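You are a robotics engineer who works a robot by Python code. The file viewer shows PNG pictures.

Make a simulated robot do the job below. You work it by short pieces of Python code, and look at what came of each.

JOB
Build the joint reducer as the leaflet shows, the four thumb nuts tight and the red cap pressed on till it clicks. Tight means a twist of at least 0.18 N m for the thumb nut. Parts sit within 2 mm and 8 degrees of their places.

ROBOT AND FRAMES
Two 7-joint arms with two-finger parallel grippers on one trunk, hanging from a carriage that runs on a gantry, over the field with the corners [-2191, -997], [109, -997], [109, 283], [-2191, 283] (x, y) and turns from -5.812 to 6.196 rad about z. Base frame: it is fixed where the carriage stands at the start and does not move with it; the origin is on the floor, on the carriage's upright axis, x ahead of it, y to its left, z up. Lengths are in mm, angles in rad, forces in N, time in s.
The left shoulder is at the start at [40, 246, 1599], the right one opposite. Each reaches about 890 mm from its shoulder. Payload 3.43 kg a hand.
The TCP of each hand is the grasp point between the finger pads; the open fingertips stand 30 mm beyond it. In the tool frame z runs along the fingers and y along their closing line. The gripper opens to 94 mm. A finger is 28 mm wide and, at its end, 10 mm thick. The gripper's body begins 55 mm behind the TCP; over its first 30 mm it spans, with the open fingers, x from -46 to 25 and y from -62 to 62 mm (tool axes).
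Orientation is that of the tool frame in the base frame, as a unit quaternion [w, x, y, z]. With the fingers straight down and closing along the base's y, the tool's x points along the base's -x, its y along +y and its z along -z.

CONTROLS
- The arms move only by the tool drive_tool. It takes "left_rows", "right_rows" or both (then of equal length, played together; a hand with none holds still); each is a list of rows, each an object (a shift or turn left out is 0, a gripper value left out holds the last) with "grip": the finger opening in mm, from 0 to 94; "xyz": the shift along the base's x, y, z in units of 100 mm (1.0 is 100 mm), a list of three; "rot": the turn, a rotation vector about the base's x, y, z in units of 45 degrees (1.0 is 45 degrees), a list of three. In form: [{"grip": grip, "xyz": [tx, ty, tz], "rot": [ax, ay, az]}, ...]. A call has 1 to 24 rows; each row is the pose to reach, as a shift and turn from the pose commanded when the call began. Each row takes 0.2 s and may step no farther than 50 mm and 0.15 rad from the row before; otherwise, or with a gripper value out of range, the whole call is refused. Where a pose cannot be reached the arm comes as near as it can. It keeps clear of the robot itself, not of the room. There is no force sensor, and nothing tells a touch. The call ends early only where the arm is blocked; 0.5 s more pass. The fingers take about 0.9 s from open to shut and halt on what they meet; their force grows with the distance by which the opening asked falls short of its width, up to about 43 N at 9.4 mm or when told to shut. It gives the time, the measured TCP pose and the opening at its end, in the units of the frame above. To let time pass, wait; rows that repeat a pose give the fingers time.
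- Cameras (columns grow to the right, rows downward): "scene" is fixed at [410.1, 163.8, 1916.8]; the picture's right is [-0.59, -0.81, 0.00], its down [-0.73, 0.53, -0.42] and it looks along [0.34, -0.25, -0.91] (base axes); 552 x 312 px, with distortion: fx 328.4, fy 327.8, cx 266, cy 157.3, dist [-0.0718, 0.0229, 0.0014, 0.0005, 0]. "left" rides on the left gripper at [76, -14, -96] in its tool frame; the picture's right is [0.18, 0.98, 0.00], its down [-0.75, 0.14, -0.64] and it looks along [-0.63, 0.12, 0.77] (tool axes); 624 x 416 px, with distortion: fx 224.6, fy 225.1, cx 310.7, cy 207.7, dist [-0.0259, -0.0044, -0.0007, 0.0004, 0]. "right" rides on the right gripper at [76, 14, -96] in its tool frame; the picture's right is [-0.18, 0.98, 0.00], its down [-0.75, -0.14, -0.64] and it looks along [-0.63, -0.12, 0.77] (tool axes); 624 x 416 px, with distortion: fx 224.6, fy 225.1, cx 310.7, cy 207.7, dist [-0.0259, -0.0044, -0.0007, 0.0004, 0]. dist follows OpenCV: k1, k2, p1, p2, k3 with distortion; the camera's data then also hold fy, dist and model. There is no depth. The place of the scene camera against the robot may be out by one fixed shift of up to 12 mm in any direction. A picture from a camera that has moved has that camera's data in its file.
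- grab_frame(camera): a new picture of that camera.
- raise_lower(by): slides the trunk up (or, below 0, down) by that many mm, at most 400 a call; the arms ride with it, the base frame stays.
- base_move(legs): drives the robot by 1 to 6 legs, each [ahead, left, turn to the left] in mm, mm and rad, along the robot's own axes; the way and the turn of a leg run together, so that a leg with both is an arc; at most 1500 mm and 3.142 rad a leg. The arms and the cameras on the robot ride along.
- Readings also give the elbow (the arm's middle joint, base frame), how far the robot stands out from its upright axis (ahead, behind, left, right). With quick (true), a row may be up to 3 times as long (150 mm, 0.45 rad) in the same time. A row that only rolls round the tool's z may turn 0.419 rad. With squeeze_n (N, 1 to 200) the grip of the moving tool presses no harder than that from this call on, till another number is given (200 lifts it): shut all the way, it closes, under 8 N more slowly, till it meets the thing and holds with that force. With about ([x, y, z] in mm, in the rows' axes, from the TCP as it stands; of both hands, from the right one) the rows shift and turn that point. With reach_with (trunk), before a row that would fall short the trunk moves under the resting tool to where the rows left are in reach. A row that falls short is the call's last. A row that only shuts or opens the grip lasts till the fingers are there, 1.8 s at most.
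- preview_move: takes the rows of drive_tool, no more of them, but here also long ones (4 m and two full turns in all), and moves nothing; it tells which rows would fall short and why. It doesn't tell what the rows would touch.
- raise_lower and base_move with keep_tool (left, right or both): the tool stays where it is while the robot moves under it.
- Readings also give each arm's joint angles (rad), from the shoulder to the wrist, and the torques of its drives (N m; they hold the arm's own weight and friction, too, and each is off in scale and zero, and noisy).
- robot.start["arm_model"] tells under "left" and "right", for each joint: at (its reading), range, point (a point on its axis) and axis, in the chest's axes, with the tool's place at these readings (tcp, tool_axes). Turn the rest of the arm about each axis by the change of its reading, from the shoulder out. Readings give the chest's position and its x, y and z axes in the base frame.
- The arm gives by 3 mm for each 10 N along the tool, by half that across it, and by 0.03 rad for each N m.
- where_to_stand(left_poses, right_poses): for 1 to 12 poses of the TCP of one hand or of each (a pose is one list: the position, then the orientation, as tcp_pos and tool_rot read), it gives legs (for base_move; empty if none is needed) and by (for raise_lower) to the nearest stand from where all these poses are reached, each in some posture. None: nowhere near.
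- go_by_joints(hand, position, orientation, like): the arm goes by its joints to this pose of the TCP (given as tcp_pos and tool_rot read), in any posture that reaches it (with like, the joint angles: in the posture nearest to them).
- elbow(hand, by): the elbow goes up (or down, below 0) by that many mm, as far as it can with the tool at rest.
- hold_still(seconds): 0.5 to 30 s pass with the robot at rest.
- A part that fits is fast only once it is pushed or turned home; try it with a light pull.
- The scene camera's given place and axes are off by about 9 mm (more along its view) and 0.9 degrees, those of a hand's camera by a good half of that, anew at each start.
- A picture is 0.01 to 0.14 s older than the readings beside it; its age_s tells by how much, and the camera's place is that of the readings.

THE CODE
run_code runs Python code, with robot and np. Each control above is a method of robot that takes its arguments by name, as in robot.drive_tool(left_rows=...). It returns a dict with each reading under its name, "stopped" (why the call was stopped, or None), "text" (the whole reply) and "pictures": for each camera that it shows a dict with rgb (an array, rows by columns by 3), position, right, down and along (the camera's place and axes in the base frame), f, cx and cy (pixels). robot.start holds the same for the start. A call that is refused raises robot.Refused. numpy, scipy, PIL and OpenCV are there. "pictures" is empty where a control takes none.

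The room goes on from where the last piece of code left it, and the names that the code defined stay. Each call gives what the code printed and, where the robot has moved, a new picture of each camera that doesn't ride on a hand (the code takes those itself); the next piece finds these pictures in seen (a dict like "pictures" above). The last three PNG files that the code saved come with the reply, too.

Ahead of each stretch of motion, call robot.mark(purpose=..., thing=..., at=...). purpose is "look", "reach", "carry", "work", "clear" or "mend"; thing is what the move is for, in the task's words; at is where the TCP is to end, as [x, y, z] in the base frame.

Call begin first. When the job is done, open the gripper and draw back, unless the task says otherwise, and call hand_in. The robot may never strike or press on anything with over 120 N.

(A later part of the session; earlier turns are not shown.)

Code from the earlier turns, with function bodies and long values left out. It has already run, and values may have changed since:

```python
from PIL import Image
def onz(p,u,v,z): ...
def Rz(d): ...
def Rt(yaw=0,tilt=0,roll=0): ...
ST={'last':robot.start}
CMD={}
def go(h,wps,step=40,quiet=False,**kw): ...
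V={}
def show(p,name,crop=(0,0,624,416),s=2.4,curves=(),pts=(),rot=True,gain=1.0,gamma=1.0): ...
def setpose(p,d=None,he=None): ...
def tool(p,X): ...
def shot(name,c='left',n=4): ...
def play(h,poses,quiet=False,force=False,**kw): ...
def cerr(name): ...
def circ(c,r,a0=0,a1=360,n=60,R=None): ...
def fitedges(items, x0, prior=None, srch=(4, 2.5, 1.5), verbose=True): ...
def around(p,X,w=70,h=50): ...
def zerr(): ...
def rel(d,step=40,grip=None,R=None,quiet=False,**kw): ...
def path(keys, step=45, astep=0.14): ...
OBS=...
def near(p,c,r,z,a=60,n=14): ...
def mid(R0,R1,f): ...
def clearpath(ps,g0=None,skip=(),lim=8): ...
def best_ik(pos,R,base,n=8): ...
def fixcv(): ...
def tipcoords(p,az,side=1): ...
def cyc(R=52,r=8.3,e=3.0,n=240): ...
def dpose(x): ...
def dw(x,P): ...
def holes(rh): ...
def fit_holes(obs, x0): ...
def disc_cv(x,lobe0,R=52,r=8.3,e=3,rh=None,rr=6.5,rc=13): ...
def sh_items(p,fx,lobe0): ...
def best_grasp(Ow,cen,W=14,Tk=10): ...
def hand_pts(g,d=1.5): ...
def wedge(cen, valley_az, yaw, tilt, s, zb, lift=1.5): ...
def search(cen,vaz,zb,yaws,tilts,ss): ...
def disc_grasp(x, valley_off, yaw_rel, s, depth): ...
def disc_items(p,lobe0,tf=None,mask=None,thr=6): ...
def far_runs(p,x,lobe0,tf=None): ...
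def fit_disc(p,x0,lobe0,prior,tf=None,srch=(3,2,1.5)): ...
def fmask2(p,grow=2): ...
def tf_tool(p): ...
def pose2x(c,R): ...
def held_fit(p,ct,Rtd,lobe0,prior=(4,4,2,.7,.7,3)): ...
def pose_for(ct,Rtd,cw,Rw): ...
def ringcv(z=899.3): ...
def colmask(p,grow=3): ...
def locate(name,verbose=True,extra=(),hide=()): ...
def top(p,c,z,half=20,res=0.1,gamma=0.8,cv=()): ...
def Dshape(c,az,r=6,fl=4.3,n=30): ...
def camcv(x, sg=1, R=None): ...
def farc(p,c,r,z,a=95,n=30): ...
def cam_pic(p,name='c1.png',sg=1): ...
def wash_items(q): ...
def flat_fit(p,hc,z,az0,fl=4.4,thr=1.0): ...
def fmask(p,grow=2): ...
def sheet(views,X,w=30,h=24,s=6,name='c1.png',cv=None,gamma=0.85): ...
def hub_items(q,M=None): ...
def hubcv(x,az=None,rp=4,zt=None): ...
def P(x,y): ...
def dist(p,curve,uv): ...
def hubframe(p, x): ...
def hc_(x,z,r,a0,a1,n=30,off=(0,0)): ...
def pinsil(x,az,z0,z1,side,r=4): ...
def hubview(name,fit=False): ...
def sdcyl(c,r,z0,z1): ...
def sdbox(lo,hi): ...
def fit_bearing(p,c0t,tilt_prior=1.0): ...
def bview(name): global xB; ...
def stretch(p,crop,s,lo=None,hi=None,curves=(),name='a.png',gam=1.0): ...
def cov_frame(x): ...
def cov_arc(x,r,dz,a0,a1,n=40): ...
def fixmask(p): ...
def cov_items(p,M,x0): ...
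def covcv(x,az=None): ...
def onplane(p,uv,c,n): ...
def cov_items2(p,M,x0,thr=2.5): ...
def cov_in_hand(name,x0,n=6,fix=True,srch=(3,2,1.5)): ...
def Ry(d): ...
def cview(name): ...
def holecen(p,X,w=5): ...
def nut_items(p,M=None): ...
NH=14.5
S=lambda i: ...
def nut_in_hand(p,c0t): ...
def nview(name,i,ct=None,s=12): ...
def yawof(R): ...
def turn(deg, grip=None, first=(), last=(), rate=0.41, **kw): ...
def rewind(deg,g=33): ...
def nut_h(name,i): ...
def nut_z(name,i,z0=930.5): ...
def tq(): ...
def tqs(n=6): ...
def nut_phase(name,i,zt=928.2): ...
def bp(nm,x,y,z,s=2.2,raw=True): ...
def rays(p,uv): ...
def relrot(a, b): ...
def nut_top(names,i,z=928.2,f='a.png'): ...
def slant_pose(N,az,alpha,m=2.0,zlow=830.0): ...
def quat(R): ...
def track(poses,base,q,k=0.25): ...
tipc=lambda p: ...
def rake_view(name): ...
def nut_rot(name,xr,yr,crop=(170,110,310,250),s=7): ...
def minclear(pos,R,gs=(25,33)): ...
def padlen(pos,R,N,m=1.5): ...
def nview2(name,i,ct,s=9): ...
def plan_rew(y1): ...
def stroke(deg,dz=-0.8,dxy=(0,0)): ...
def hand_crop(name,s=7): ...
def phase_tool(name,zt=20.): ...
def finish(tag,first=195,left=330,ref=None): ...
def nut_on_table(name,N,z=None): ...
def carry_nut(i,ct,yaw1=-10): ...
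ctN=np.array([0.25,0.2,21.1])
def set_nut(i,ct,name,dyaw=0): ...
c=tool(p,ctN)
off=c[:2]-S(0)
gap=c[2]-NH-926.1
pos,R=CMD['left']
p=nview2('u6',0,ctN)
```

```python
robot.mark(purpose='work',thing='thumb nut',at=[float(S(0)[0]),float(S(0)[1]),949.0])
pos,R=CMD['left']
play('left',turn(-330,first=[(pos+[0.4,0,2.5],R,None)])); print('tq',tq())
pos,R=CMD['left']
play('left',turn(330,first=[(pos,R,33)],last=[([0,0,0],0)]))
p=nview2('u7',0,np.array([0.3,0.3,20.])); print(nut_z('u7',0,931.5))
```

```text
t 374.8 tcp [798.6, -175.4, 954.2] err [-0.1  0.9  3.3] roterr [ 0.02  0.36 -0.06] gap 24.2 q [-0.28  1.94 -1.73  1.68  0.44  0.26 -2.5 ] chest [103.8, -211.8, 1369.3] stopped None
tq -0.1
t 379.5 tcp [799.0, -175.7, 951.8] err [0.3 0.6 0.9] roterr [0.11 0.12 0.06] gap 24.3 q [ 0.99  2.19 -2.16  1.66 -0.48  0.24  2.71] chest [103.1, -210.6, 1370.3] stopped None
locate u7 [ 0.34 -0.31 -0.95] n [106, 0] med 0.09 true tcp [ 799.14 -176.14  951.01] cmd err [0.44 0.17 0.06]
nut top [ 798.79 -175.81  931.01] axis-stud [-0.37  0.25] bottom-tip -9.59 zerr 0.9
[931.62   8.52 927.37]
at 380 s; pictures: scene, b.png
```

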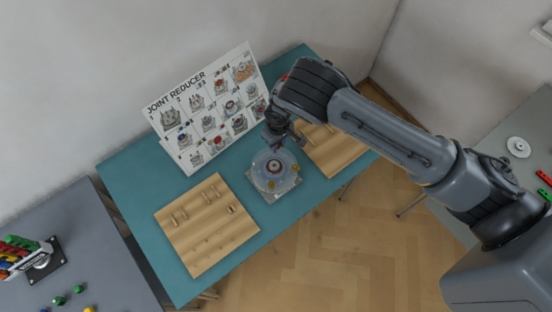

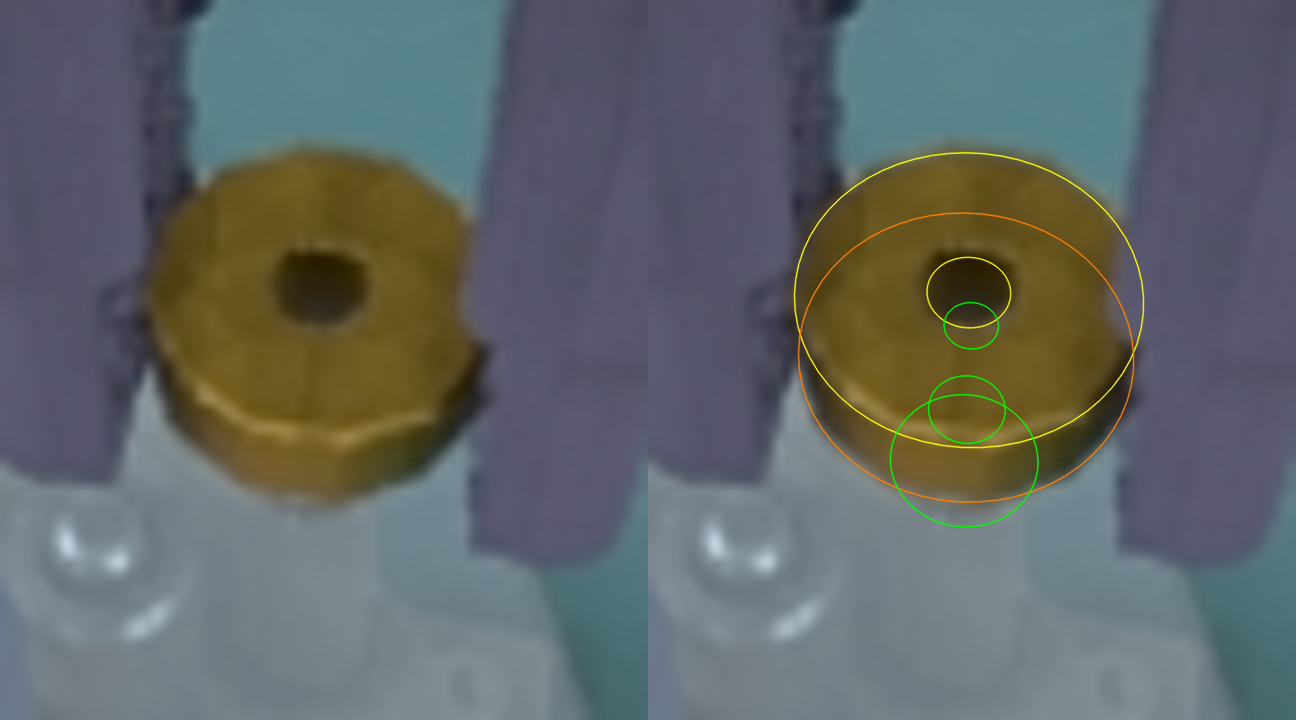

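```python
z=931.6
for k in range(3):
    ok=stroke(330,dz=-0.6)
    if not ok: break
    p=nview2('u8_%d'%k,0,np.array([0.3,0.3,20.])); z=nut_z('u8_%d'%k,0,931.6-0.92*(k+1)); print(z)
```

```text
stroke end: tq -0.1 q7 -2.494 gap 24.2
locate u8_0 [-0.76 -0.75 -0.01] n [106, 0] med 0.09 true tcp [ 798.99 -176.18  949.73] cmd err [ 0.29  0.14 -0.61]
nut top [ 798.68 -175.82  929.73] axis-stud [-0.48  0.24] bottom-tip -10.87 zerr -0.1
[930.8    8.13 926.74]
stroke end: tq -0.12 q7 -2.496 gap 24.2
locate u8_1 [-0.67 -0.17  0.47] n [102, 0] med 0.1 true tcp [ 798.53 -176.13  949.71] cmd err [-0.17  0.18 -0.04]
nut top [ 798.2  -175.82  929.71] axis-stud [-0.96  0.24] bottom-tip -10.89 zerr -0.4
[929.77   8.26 925.63]
stroke end: tq -0.06 q7 -2.498 gap 24.2
locate u8_2 [ 0.02 -1.03 -0.9 ] n [106, 0] med 0.1 true tcp [ 799.05 -176.32  949.23] cmd err [ 0.35 -0.    0.09]
nut top [ 798.69 -175.94  929.24] axis-stud [-0.47  0.12] bottom-tip -11.36 zerr 0.9
[928.54   8.21 924.43]
at 405 s; pictures: scene, b.png
```

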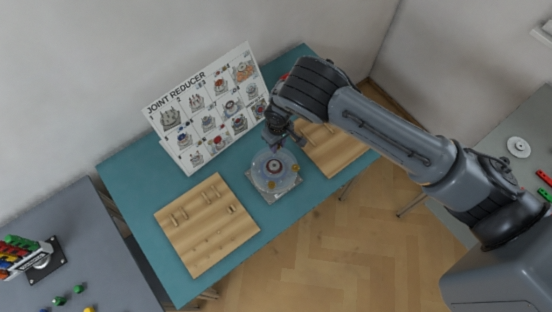

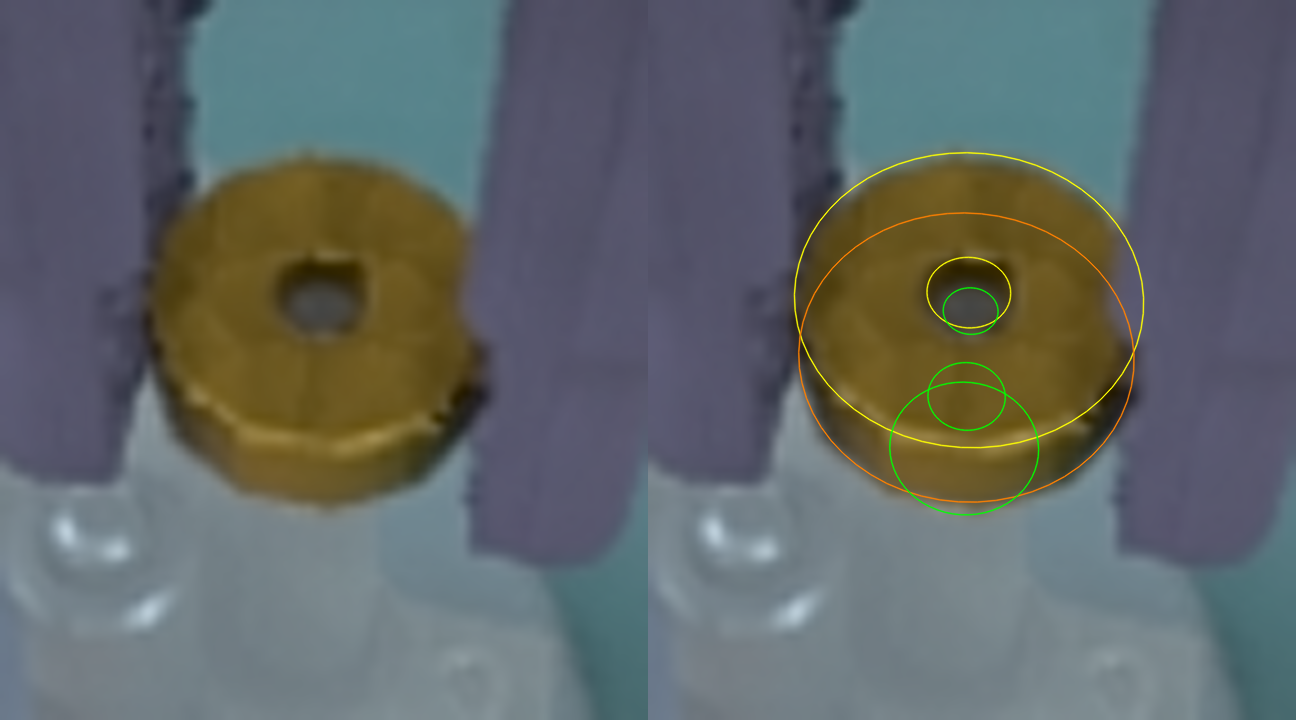

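```python
def finish(tag,first,left,ref):
    names=[ref]; d=first; k=0; ph0=phase_tool(ref)[0]; tmin=0; print('start phase',ph0)
    while left>=d:
        play('left',turn(-d,rate=0.41 if d>60 else 0.2),quiet=True); left-=d; nm='%s_%d'%(tag,k); k+=1
        t=tq(); shot(nm); names.append(nm); ph,amp=phase_tool(nm); slip=(ph-ph0)%30; ph0=ph; tmin=min(tmin,t)
        print('turned',d,'tq',t,'gap',ST['last']['left_finger_gap'],'phase',ph,amp,'slip mod 30',round(slip,1))
        if d==45 and abs(slip-15)<4 and tmin<-0.27: break
        d=45
    Image.fromarray(np.hstack([hand_crop(n,5) for n in names])).save('b.png')
    return left
print(finish('u9',225,330,'u8_2'))
```

```text
start phase 14.0
turned 225 tq -0.29 gap 24.3 phase 18.1 0.14 slip mod 30 4.1
turned 45 tq -0.24 gap 24.9 phase 3.4 0.1 slip mod 30 15.3
60
at 408 s; pictures: scene, b.png
```

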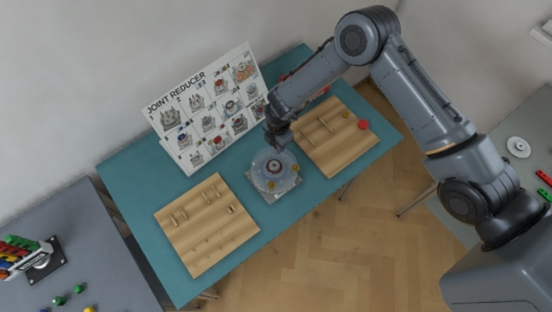

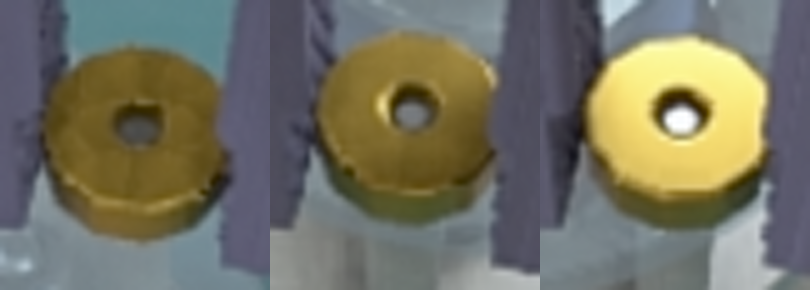

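```python
OBS['nut0']=sdcyl(S(0),13,914,928.5)
pos,R=CMD['left']; y0=yawof(R); print(y0)
robot.mark(purpose='clear',thing='thumb nut',at=[float(pos[0]),float(pos[1]),975.0])
play('left',[(pos,R,36),(pos+[0,0,24],R,38)],quiet=True)
NC=np.array([783,-503,842.]); 
p=V['o1']; setpose(p); print(onz(p,*holecen(p,NC,7),841.7)); p=V['u0']; print(onz(p,*holecen(p,NC,2),841.7))
c0=CMD['left'][0].copy(); preC=np.r_[NC[:2],892.]
K=[(*c0,y0,0,0,38),(797,-240,982,y0+40,0,0,38),(787,-440,950,y0+150,0,0,38),(NC[0],NC[1],897,270,0,0,38)]
ps=path(K,step=42,astep=.36)+[(preC,Rt(270,0),38)]
clearpath(ps,38,lim=10); print(len(ps))
robot.mark(purpose='reach',thing='thumb nut',at=[783.0,-503.0,863.0])
play('left',ps,quick=True)
t=nut_on_table('v1',NC)
show(V['v1'],'a.png',s=2)
```

```text
91.99999999999999
[ 784.69503676 -502.0461222   841.7       ]
[ 781.01389905 -503.95042607  841.7       ]
11
t 412.2 tcp [784.1, -502.5, 891.9] err [ 1.1  0.5 -0.1] roterr [0.   0.16 0.24] gap 37.8 q [ 0.41  1.52 -1.11  1.29 -0.88  0.13  1.4 ] chest [103.5, -212.4, 1370.7] stopped None
fit [ 780.55 -502.98] n [30, 2] med 0.11
nut [ 780.55 -502.98  842.  ] in tool [-1.64 -3.74 49.93] cerr [ 1.38  1.65 -0.08]
at 412 s; pictures: scene, b.png, a.png
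```

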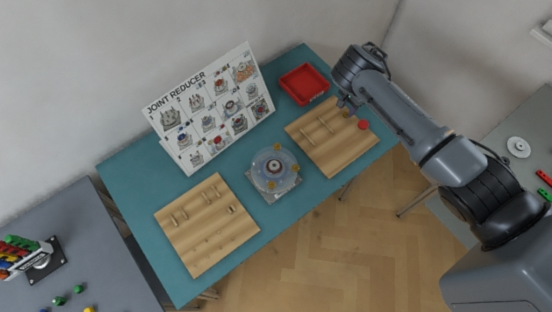

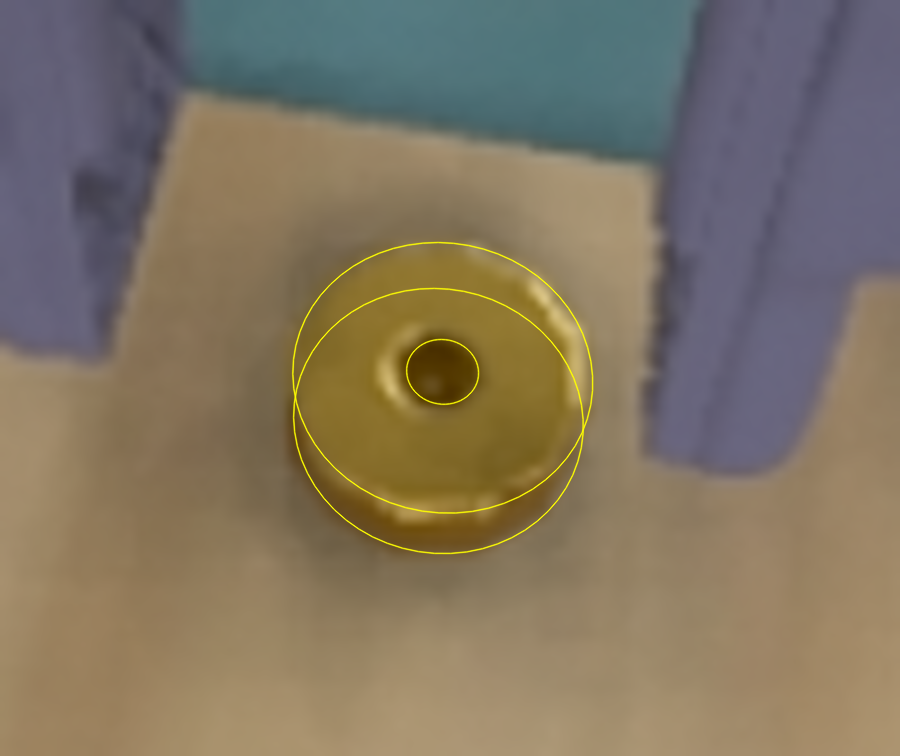

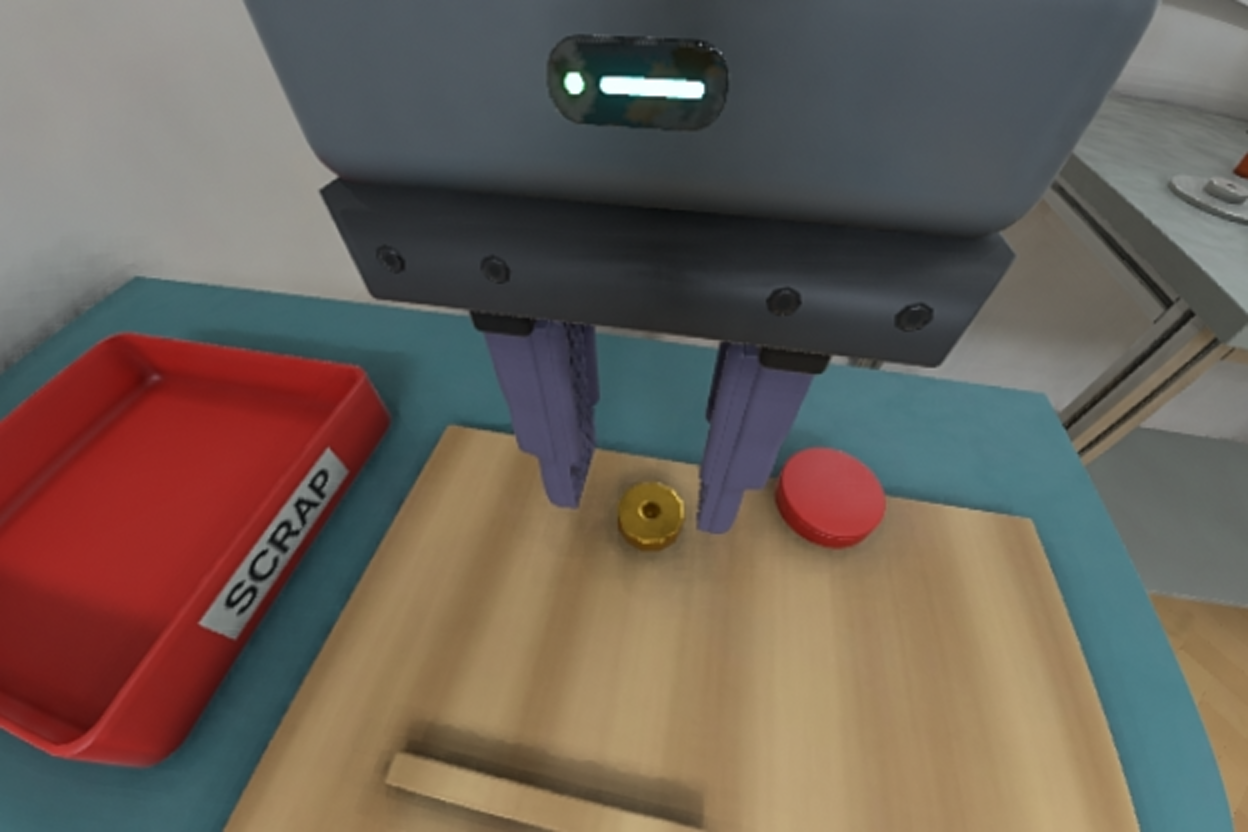

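```python
pos,R=CMD['left']; t=t+[0,0.3,0]; d=R@(t-np.array([0.3,0.35,21.3]))
NC=tool(V['v1'],t)
go('left',[(pos+d+[0,0,7],R,None,24),(pos+d,R,None,7)])
t=nut_on_table('v2',NC)
pos,R=CMD['left']; d=R@(t-np.array([0.3,0.2,21.3]))
ps=[(pos+d,R,None)] if np.linalg.norm(d)>1.6 else []
play('left',ps+[((pos+d) if ps else pos,R,0)])
t=nut_on_table('v3',NC)
```

```text
t 413.1 tcp [781.3, -503.3, 864.7] err [2.1 1.6 1.3] roterr [0.   0.16 0.16] gap 37.8 q [ 0.4   1.45 -1.12  1.23 -0.85  0.12  1.39] chest [103.6, -212.5, 1370.7] stopped None
fit [ 781.76 -503.44] n [30, 20] med 0.12
nut [ 781.76 -503.44  842.  ] in tool [-0.2   0.94 22.72] cerr [1.67 1.71 1.34]
t 414.0 tcp [780.0, -503.9, 861.3] err [ 0.1  1.5 -0.7] roterr [-0.16  0.16  0.16] gap 24.5 q [ 0.4   1.44 -1.12  1.22 -0.85  0.12  1.38] chest [103.5, -212.5, 1370.7] stopped None
fit [ 779.36 -501.92] n [27, 19] med 0.21
nut [ 779.36 -501.92  842.  ] in tool [ 1.49 -0.17 19.86] cerr [-0.37  2.06 -0.1 ]
at 414 s; pictures: scene, b.png
```

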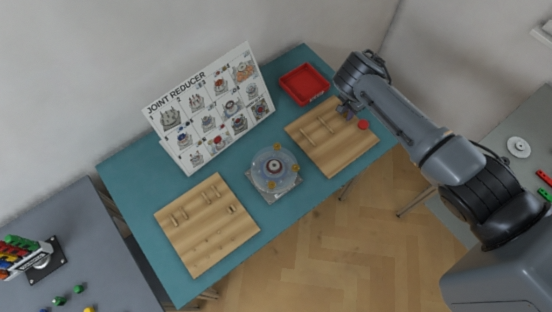

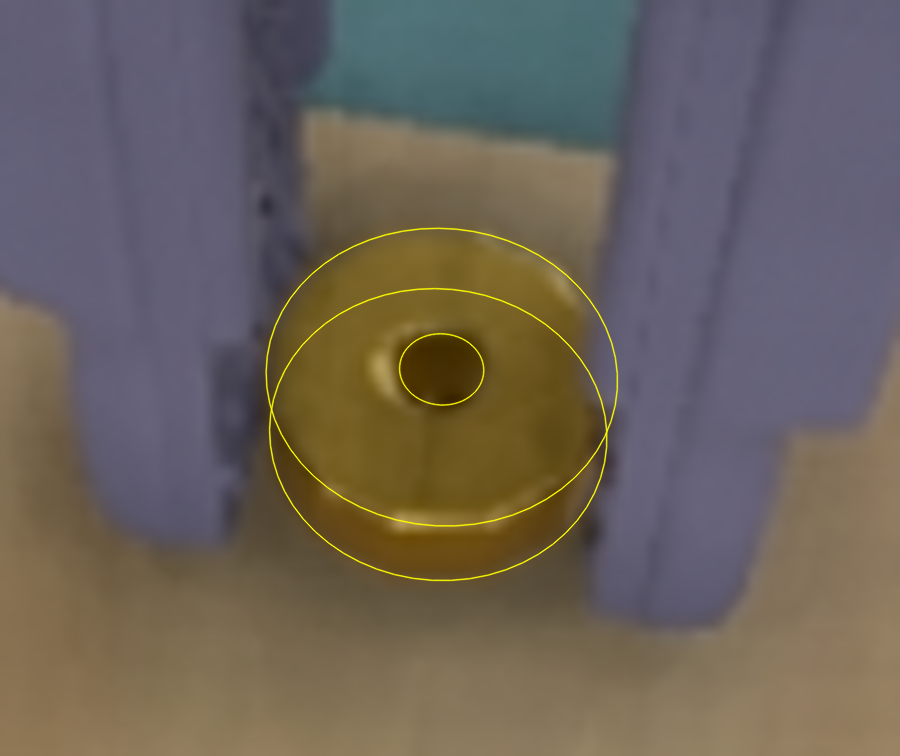

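```python
ctN=np.array([1.1,0.05,20.4])
carry_nut(1,ctN,yaw1=0)
p=nview2('v4',1,ctN)
```

```text
t 417.3 tcp [800.0, -80.5, 966.3] err [ 0.8 -2.2  0.8] roterr [0.11 0.   0.11] gap 24.5 q [ 0.77  2.18 -2.36  1.61 -0.08  0.38  2.72] chest [103.3, -210.6, 1369.1] stopped None
locate v4 [ 0.11 -0.77 -0.04] n [91, 0] med 0.08 true tcp [800.66 -80.85 966.89] cmd err [ 1.5  -2.51  1.39]
nut top [799.54 -80.77 946.49] axis-stud [ 0.38 -2.43] bottom-tip 5.89 zerr 0.8
at 417 s; pictures: scene, b.png
```

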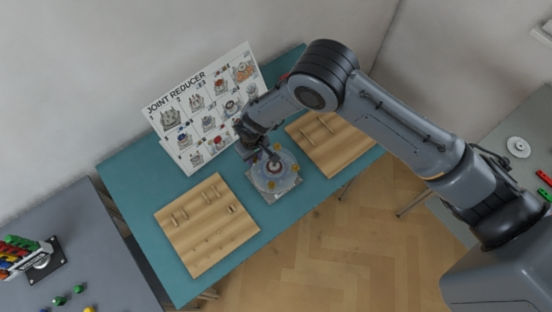

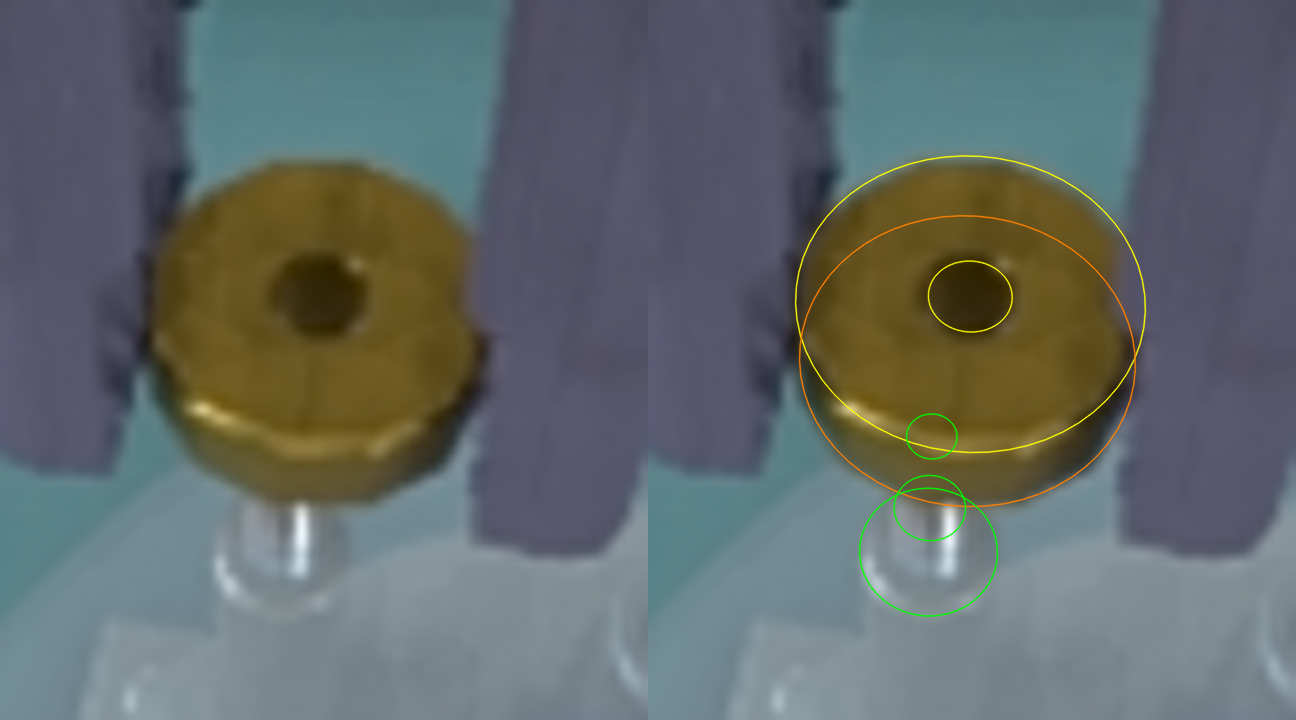

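```python
print(set_nut(1,ctN,'v4',0))
```

```text
locate v4b [0.76 0.14 0.22] n [91, 0] med 0.08 true tcp [800.28 -77.31 961.76] cmd err [ 1.49 -1.41  0.15]
nut top [799.14 -77.26 941.36] axis-stud [-0.02  1.08] bottom-tip 0.76 zerr -0.7
zerr -0.8482257925146541 base -0.7131585208906017
locate v4c [ 0.14 -0.13 -0.09] n [88, 0] med 0.1 true tcp [799.32 -78.76 954.49] cmd err [ 0.53 -1.99  4.64]
nut top [798.19 -78.73 934.09] axis-stud [-0.97 -0.39] bottom-tip -6.51 zerr 4.6
[932.59   8.31 928.43]
True
at 420 s; pictures: scene, b.png
```

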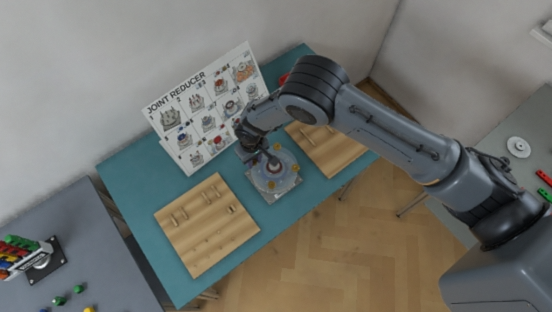

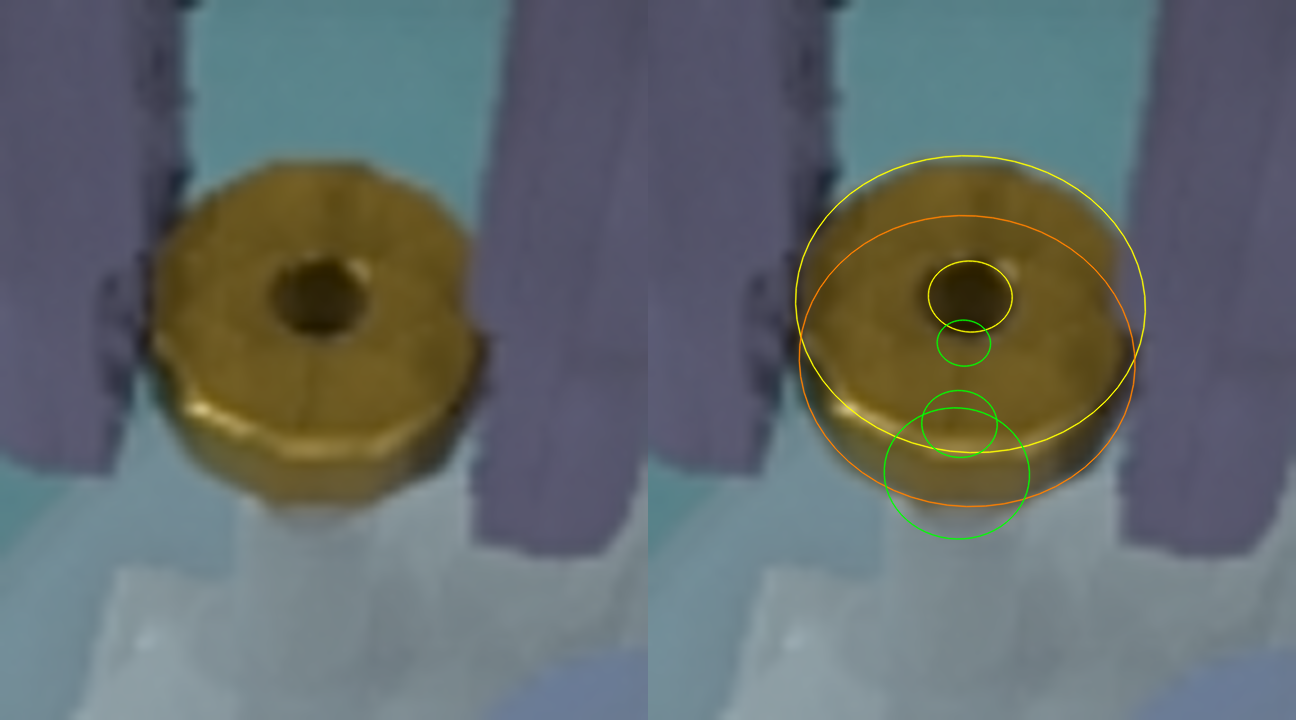

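```python
robot.mark(purpose='work',thing='thumb nut',at=[float(S(1)[0]),float(S(1)[1]),949.0])
pos,R=CMD['left']
play('left',turn(-330,first=[(pos+[0,0,1.5],R,None)])); print('tq',tq())
pos,R=CMD['left']
play('left',turn(330,first=[(pos,R,33)],last=[([0,0,0],0)]))
p=nview2('v5',1,np.array([0.3,0.3,20.])); z=nut_z('v5',1,931.5); print(z)
if z[2]<928.0:
    for k in range(3):
        ok=stroke(330,dz=-0.7)
        if not ok: break
        p=nview2('v6_%d'%k,1,np.array([0.3,0.3,20.])); z=nut_z('v6_%d'%k,1,931.6-0.92*(k+1)); print(z)
```

```text
t 423.6 tcp [799.0, -77.3, 953.4] err [ 0.2 -0.5  2.1] roterr [-0.17  0.19  0.49] gap 24.5 q [-0.22  1.77 -2.09  1.52  0.76  0.23 -2.51] chest [102.9, -210.2, 1370.3] stopped None
tq -0.13
t 428.8 tcp [799.5, -78.3, 951.0] err [ 0.7 -1.5 -0.3] roterr [-0.   -0.11  0.23] gap 24.5 q [ 0.92  2.21 -2.4   1.58 -0.19  0.36  2.64] chest [102.3, -210.9, 1369.4] stopped None
locate v5 [-0.36 -0.6  -1.13] n [85, 0] med 0.1 true tcp [799.23 -78.63 950.45] cmd err [ 0.43 -1.86 -0.89]
nut top [798.95 -78.37 930.45] axis-stud [-0.21 -0.03] bottom-tip -10.15 zerr -0.3
[931.51   8.37 927.33]
stroke end: tq -0.1 q7 -2.498 gap 24.5
locate v6_0 [ 0.25  0.35 -0.96] n [87, 0] med 0.08 true tcp [799.33 -78.66 950.05] cmd err [ 0.53 -1.89 -0.59]
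nut top [799.06 -78.38 930.05] axis-stud [-0.1  -0.04] bottom-tip -10.55 zerr 0.2
[930.58   8.23 926.46]
stroke end: tq -0.09 q7 -2.524 gap 24.5
locate v6_1 [ 0.29 -1.45 -0.65] n [85, 0] med 0.09 true tcp [799.4  -78.79 951.1 ] cmd err [ 0.6  -2.02  1.16]
nut top [799.13 -78.5  931.1 ] axis-stud [-0.03 -0.16] bottom-tip -9.5 zerr 1.7
[929.69   8.25 925.56]
stroke end: tq -0.12 q7 -2.503 gap 24.4
locate v6_2 [ 0.17 -0.25 -0.47] n [85, 0] med 0.09 true tcp [799.33 -78.45 949.32] cmd err [ 0.54 -1.68  0.08]
nut top [799.05 -78.25 929.32] axis-stud [-0.11  0.09] bottom-tip -11.28 zerr 0.5
[928.78   8.31 924.63]
at 454 s; pictures: scene, b.png
```

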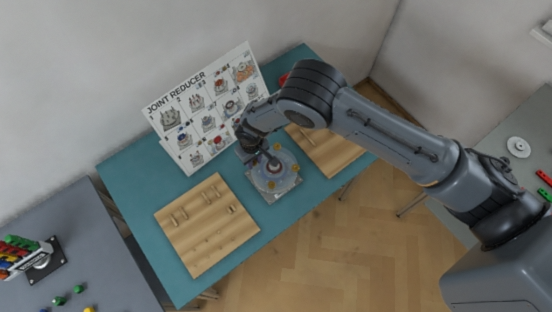

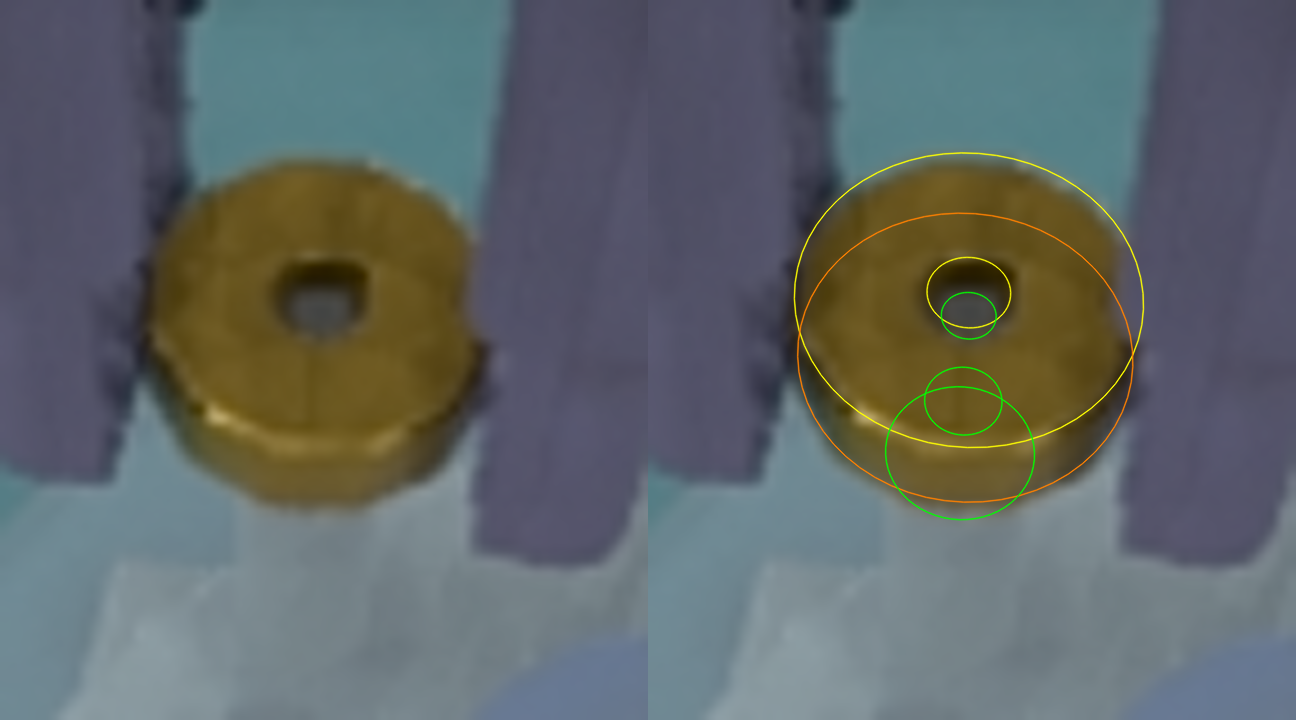

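```python
print(finish('v7',225,330,'v6_2'))
its=[]
RWc=[1,-1,0]
for nm in ['v1','v2','u0','o0','r14']:
    p=V[nm]; setpose(p); M=fmask(p,2)
    its+=[(p,lambda x,p=p:farc(p,x,x[3],x[2]-.6,80,30),dict(thr=10,w=RWc,sign=-1,mask=M)),(p,lambda x,p=p:near(p,x,x[3],827.8,60,24),dict(thr=10,w=RWc,sign=-1,mask=M))]
xk=fitedges(its,[711,-527,838,20.5],srch=(5,3,1.5))
ims=[]
for nm in ['v1','v2','o0']:
    p=V[nm]; ims.append(show(p,None,crop=around(p,xk[:3]-[0,0,4],38,34),s=6,gamma=.8,curves=[circ(xk[:3],xk[3]),near(p,xk,xk[3],827.5,90)]))
Image.fromarray(np.hstack(ims)).save('a.png')
```

```text
start phase 20.3
turned 225 tq -0.28 gap 25.0 phase 27.3 0.1 slip mod 30 7.0
turned 45 tq -0.21 gap 24.2 phase 15.5 0.09 slip mod 30 18.2
60
fit [ 711.14 -528.28  838.92   20.22] n [30, 24, 24, 20, 21, 18, 30, 22, 22, 21] med 0.28
at 457 s; pictures: scene, b.png, a.png
```

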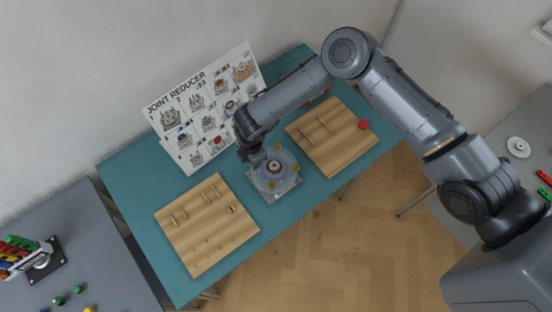

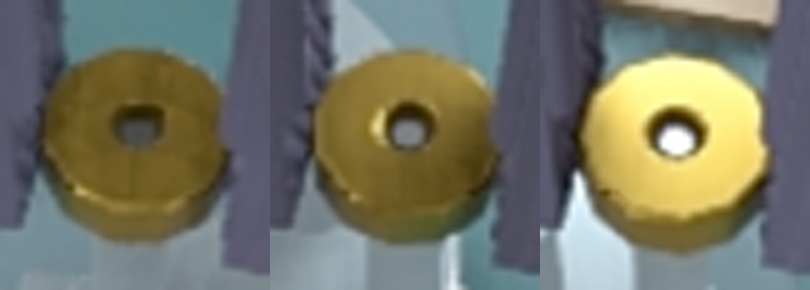

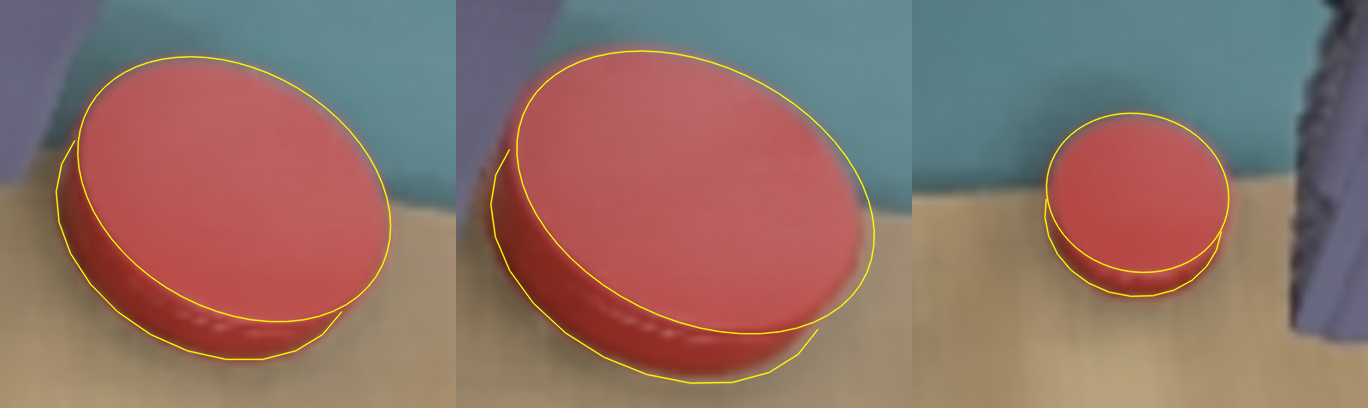

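```python
OBS['nut1']=sdcyl(S(1),13,914,928.5)
pos,R=CMD['left']; y0=yawof(R); print(y0)
robot.mark(purpose='clear',thing='thumb nut',at=[float(pos[0]),float(pos[1]),975.0])
play('left',[(pos,R,36),(pos+[0,0,24],R,40)],quiet=True)
c0=CMD['left'][0].copy(); KP=np.array([711.1,-528.3,838.9]); preK=np.r_[KP[:2],890.]
K=[(*c0,y0,0,0,40),(785,-150,982,90,0,0,54),(755,-300,970,90,0,0,54),(718,-490,925,90,0,0,54),(KP[0],KP[1],895,90,0,0,54)]
ps=path(K,step=44)+[(preK,Rt(90,0),54)]
clearpath(ps,40,lim=10); print(len(ps))
robot.mark(purpose='reach',thing='red cap',at=[711.0,-528.0,861.0])
play('left',ps)
def cap_fit(name,K0,zb=827.8,free_z=False):
    p=V[name] if name in V else shot(name); M=fmask(p,1)
    x=fitedges([(p,lambda x:farc(p,x,x[2],K0[2]-.6,80,30),dict(thr=10,w=RWc,sign=-1,mask=M)),(p,lambda x:near(p,x,x[2],zb,70,24),dict(thr=10,w=RWc,sign=-1,mask=M))],[K0[0],K0[1],20.2],prior=[9,9,.5],srch=(6,3,1.5))
    c=np.r_[x[:2],K0[2]]; t=p['Rt'].T@(c-p['tt']); print('cap',np.round(c,2),'in tool',np.round(t,2),'cerr',np.round(cerr(name),2))
    show(p,'b.png',crop=around(p,c,60,50),s=8,gamma=.8,curves=[circ(c,x[2]),near(p,c,x[2],zb,90)])
    return t
t=cap_fit('w1',KP)
```

```text
90.0
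12
t 461.6 tcp [711.3, -528.1, 890.5] err [0.2 0.2 0.5] roterr [-0.08  0.08  0.24] gap 54.0 q [-0.22  1.39 -0.26  1.46 -1.07 -0.13 -1.68] chest [103.1, -210.4, 1370.6] stopped None
fit [ 710.88 -528.25   20.13] n [30, 21] med 0.06
cap [ 710.88 -528.25  838.9 ] in tool [ 0.4   0.98 51.58] cerr [0.8  0.57 0.48]
at 462 s; pictures: scene, b.png
```

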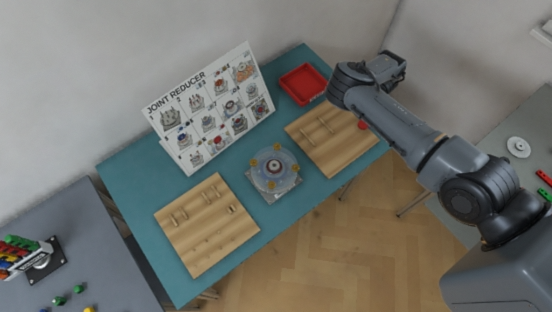

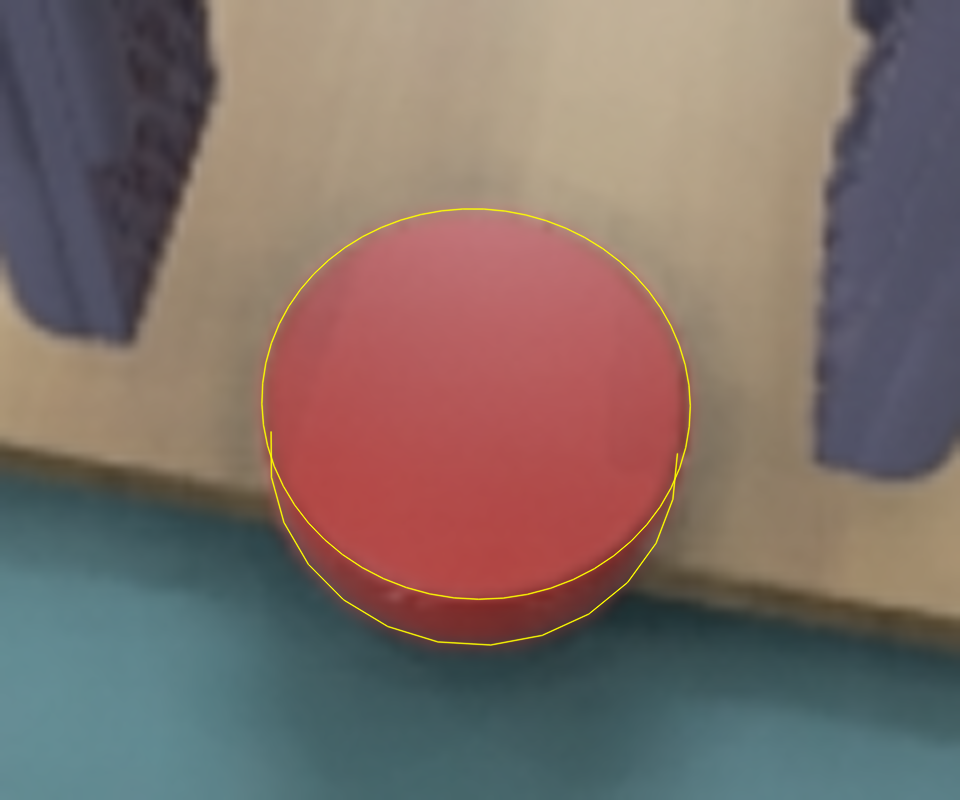

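```python
import inspect
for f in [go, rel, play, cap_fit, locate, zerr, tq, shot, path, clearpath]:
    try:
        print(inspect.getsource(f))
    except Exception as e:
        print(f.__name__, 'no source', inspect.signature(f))
print(CMD['left'])
print(ST['last']['text'][:1500])
print(t, KP)
```

```text
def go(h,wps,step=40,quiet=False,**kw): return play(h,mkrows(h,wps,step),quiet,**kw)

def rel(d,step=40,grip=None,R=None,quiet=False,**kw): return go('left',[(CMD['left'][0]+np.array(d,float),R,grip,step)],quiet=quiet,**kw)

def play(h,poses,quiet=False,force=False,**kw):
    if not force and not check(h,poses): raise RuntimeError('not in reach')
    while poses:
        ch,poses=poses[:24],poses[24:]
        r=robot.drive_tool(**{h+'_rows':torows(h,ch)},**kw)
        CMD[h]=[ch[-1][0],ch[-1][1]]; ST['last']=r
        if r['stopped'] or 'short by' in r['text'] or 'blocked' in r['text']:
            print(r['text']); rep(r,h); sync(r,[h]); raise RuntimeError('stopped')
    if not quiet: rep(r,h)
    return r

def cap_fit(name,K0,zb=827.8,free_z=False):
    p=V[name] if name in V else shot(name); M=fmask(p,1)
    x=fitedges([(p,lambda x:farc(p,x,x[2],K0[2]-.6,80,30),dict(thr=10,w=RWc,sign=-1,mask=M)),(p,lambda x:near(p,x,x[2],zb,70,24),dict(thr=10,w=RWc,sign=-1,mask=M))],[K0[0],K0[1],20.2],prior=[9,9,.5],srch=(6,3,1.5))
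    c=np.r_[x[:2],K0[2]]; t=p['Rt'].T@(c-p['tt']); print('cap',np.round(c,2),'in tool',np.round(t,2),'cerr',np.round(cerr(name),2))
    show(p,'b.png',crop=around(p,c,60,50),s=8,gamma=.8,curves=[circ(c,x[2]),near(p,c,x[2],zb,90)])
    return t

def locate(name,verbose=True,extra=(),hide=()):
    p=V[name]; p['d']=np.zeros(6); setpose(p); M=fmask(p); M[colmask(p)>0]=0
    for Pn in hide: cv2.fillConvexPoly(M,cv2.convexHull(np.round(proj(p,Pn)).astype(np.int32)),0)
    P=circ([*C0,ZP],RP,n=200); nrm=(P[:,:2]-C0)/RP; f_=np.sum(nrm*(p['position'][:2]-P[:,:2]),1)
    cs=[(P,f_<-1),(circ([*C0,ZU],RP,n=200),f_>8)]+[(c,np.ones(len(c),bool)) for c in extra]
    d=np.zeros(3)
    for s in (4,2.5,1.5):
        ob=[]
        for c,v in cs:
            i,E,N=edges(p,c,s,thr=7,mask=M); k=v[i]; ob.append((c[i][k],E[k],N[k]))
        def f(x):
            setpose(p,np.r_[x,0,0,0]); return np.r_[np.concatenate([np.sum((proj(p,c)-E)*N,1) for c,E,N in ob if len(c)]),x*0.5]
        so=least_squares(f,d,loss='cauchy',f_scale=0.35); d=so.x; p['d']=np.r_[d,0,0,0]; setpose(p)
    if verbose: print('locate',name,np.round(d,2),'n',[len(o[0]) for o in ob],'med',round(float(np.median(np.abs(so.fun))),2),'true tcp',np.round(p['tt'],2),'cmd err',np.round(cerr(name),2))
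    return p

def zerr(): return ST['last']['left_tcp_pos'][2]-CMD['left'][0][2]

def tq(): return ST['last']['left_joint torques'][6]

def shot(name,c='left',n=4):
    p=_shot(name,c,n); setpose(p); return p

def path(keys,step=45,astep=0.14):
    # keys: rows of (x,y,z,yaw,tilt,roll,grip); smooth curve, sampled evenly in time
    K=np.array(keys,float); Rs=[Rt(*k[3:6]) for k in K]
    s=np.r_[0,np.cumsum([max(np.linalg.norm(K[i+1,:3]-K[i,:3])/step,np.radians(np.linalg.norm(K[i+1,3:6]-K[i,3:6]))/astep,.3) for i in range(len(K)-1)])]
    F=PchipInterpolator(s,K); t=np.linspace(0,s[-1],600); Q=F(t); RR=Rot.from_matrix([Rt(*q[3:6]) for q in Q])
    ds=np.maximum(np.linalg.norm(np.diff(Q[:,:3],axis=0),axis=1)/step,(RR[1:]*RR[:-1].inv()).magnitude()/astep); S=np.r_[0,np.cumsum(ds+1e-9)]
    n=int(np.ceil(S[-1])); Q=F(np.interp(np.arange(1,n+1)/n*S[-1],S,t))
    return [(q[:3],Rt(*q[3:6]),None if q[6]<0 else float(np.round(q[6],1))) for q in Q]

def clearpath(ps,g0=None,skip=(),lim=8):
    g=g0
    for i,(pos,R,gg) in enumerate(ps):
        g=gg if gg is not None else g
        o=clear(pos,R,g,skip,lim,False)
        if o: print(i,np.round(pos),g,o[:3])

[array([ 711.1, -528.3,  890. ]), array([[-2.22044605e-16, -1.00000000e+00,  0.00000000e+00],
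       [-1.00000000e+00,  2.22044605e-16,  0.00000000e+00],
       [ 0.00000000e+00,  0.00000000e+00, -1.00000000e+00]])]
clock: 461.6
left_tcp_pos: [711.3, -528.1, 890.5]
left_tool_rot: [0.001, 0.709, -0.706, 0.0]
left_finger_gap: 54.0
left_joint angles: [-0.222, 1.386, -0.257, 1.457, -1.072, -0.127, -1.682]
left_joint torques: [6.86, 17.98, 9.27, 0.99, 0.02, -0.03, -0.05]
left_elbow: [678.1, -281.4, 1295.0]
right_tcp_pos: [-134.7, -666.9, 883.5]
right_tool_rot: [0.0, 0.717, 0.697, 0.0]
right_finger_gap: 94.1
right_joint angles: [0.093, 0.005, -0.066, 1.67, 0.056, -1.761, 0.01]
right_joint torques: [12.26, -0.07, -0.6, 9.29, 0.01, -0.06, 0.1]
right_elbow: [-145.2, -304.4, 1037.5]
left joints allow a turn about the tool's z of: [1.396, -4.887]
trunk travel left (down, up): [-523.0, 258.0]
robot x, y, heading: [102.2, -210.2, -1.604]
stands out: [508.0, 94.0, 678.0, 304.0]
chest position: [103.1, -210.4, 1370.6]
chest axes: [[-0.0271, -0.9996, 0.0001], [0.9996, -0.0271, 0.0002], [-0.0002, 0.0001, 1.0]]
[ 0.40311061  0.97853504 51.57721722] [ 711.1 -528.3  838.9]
at 462 s; pictures: none, as the robot has not moved
```

```python
p=shot('w1b'); t=cap_fit('w1b',KP)
from PIL import Image
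Image.fromarray(p['rgb']).resize((1248,832),Image.LANCZOS).save('a.png')
print([k for k in V.keys()][-40:])
import os; print(os.getcwd(), sorted(os.listdir('.')))
```

```text
fit [ 710.88 -528.25   20.12] n [30, 21] med 0.06
cap [ 710.88 -528.25  838.9 ] in tool [ 0.4   0.97 51.58] cerr [0.8  0.57 0.48]
Traceback (most recent call last):
  File "code224", line 3, in <module>
    Image.fromarray(p['rgb']).resize((1248,832),Image.LANCZOS).save('a.png')
    ~~~~~~~~~~~~~~~^^^^^^^^^^
TypeError: Cannot handle this data type: (1, 1, 3), <f8
at 462 s; pictures: b.png
```

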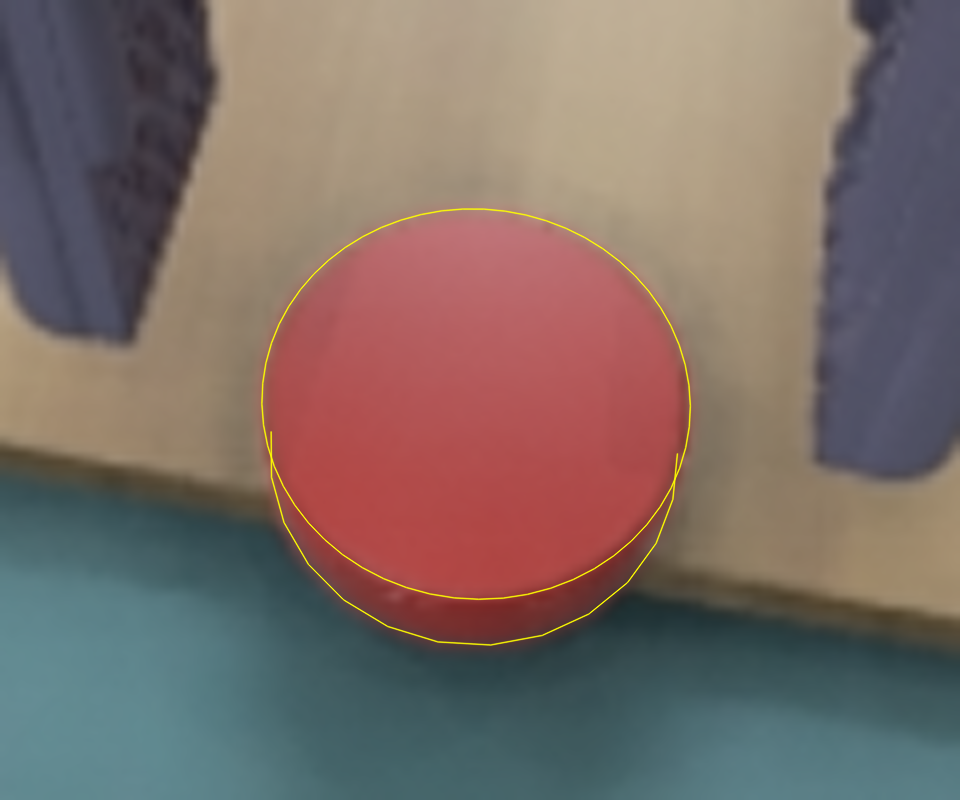

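```python
R=CMD['left'][1]
d=R@(t-np.array([0.3,0.3,23.0])); print(d)
robot.mark(purpose='reach',thing='red cap',at=[float(v) for v in CMD['left'][0]+d])
P0=CMD['left'][0].copy()
go('left',[(P0+d*np.array([1,1,0.85]),None,50,25),(P0+d,None,48,6)])
print('zerr',zerr())
p=shot('w2'); t=cap_fit('w2',KP)
```

```text
[ -0.67413001  -0.10444195 -28.57721598]
t 462.6 tcp [709.8, -526.5, 862.0] err [-0.6  1.9  0.6] roterr [-0.08  0.08  0.24] gap 48.4 q [-0.15  1.3  -0.31  1.38 -1.07 -0.18 -1.75] chest [102.9, -210.2, 1370.4] stopped None
zerr 0.577215977737751
fit [ 711.12 -527.37   20.41] n [30, 20] med 0.06
cap [ 711.12 -527.37  838.9 ] in tool [ 0.85 -0.72 23.43] cerr [0.01 1.93 0.91]
at 463 s; pictures: scene, b.png
```

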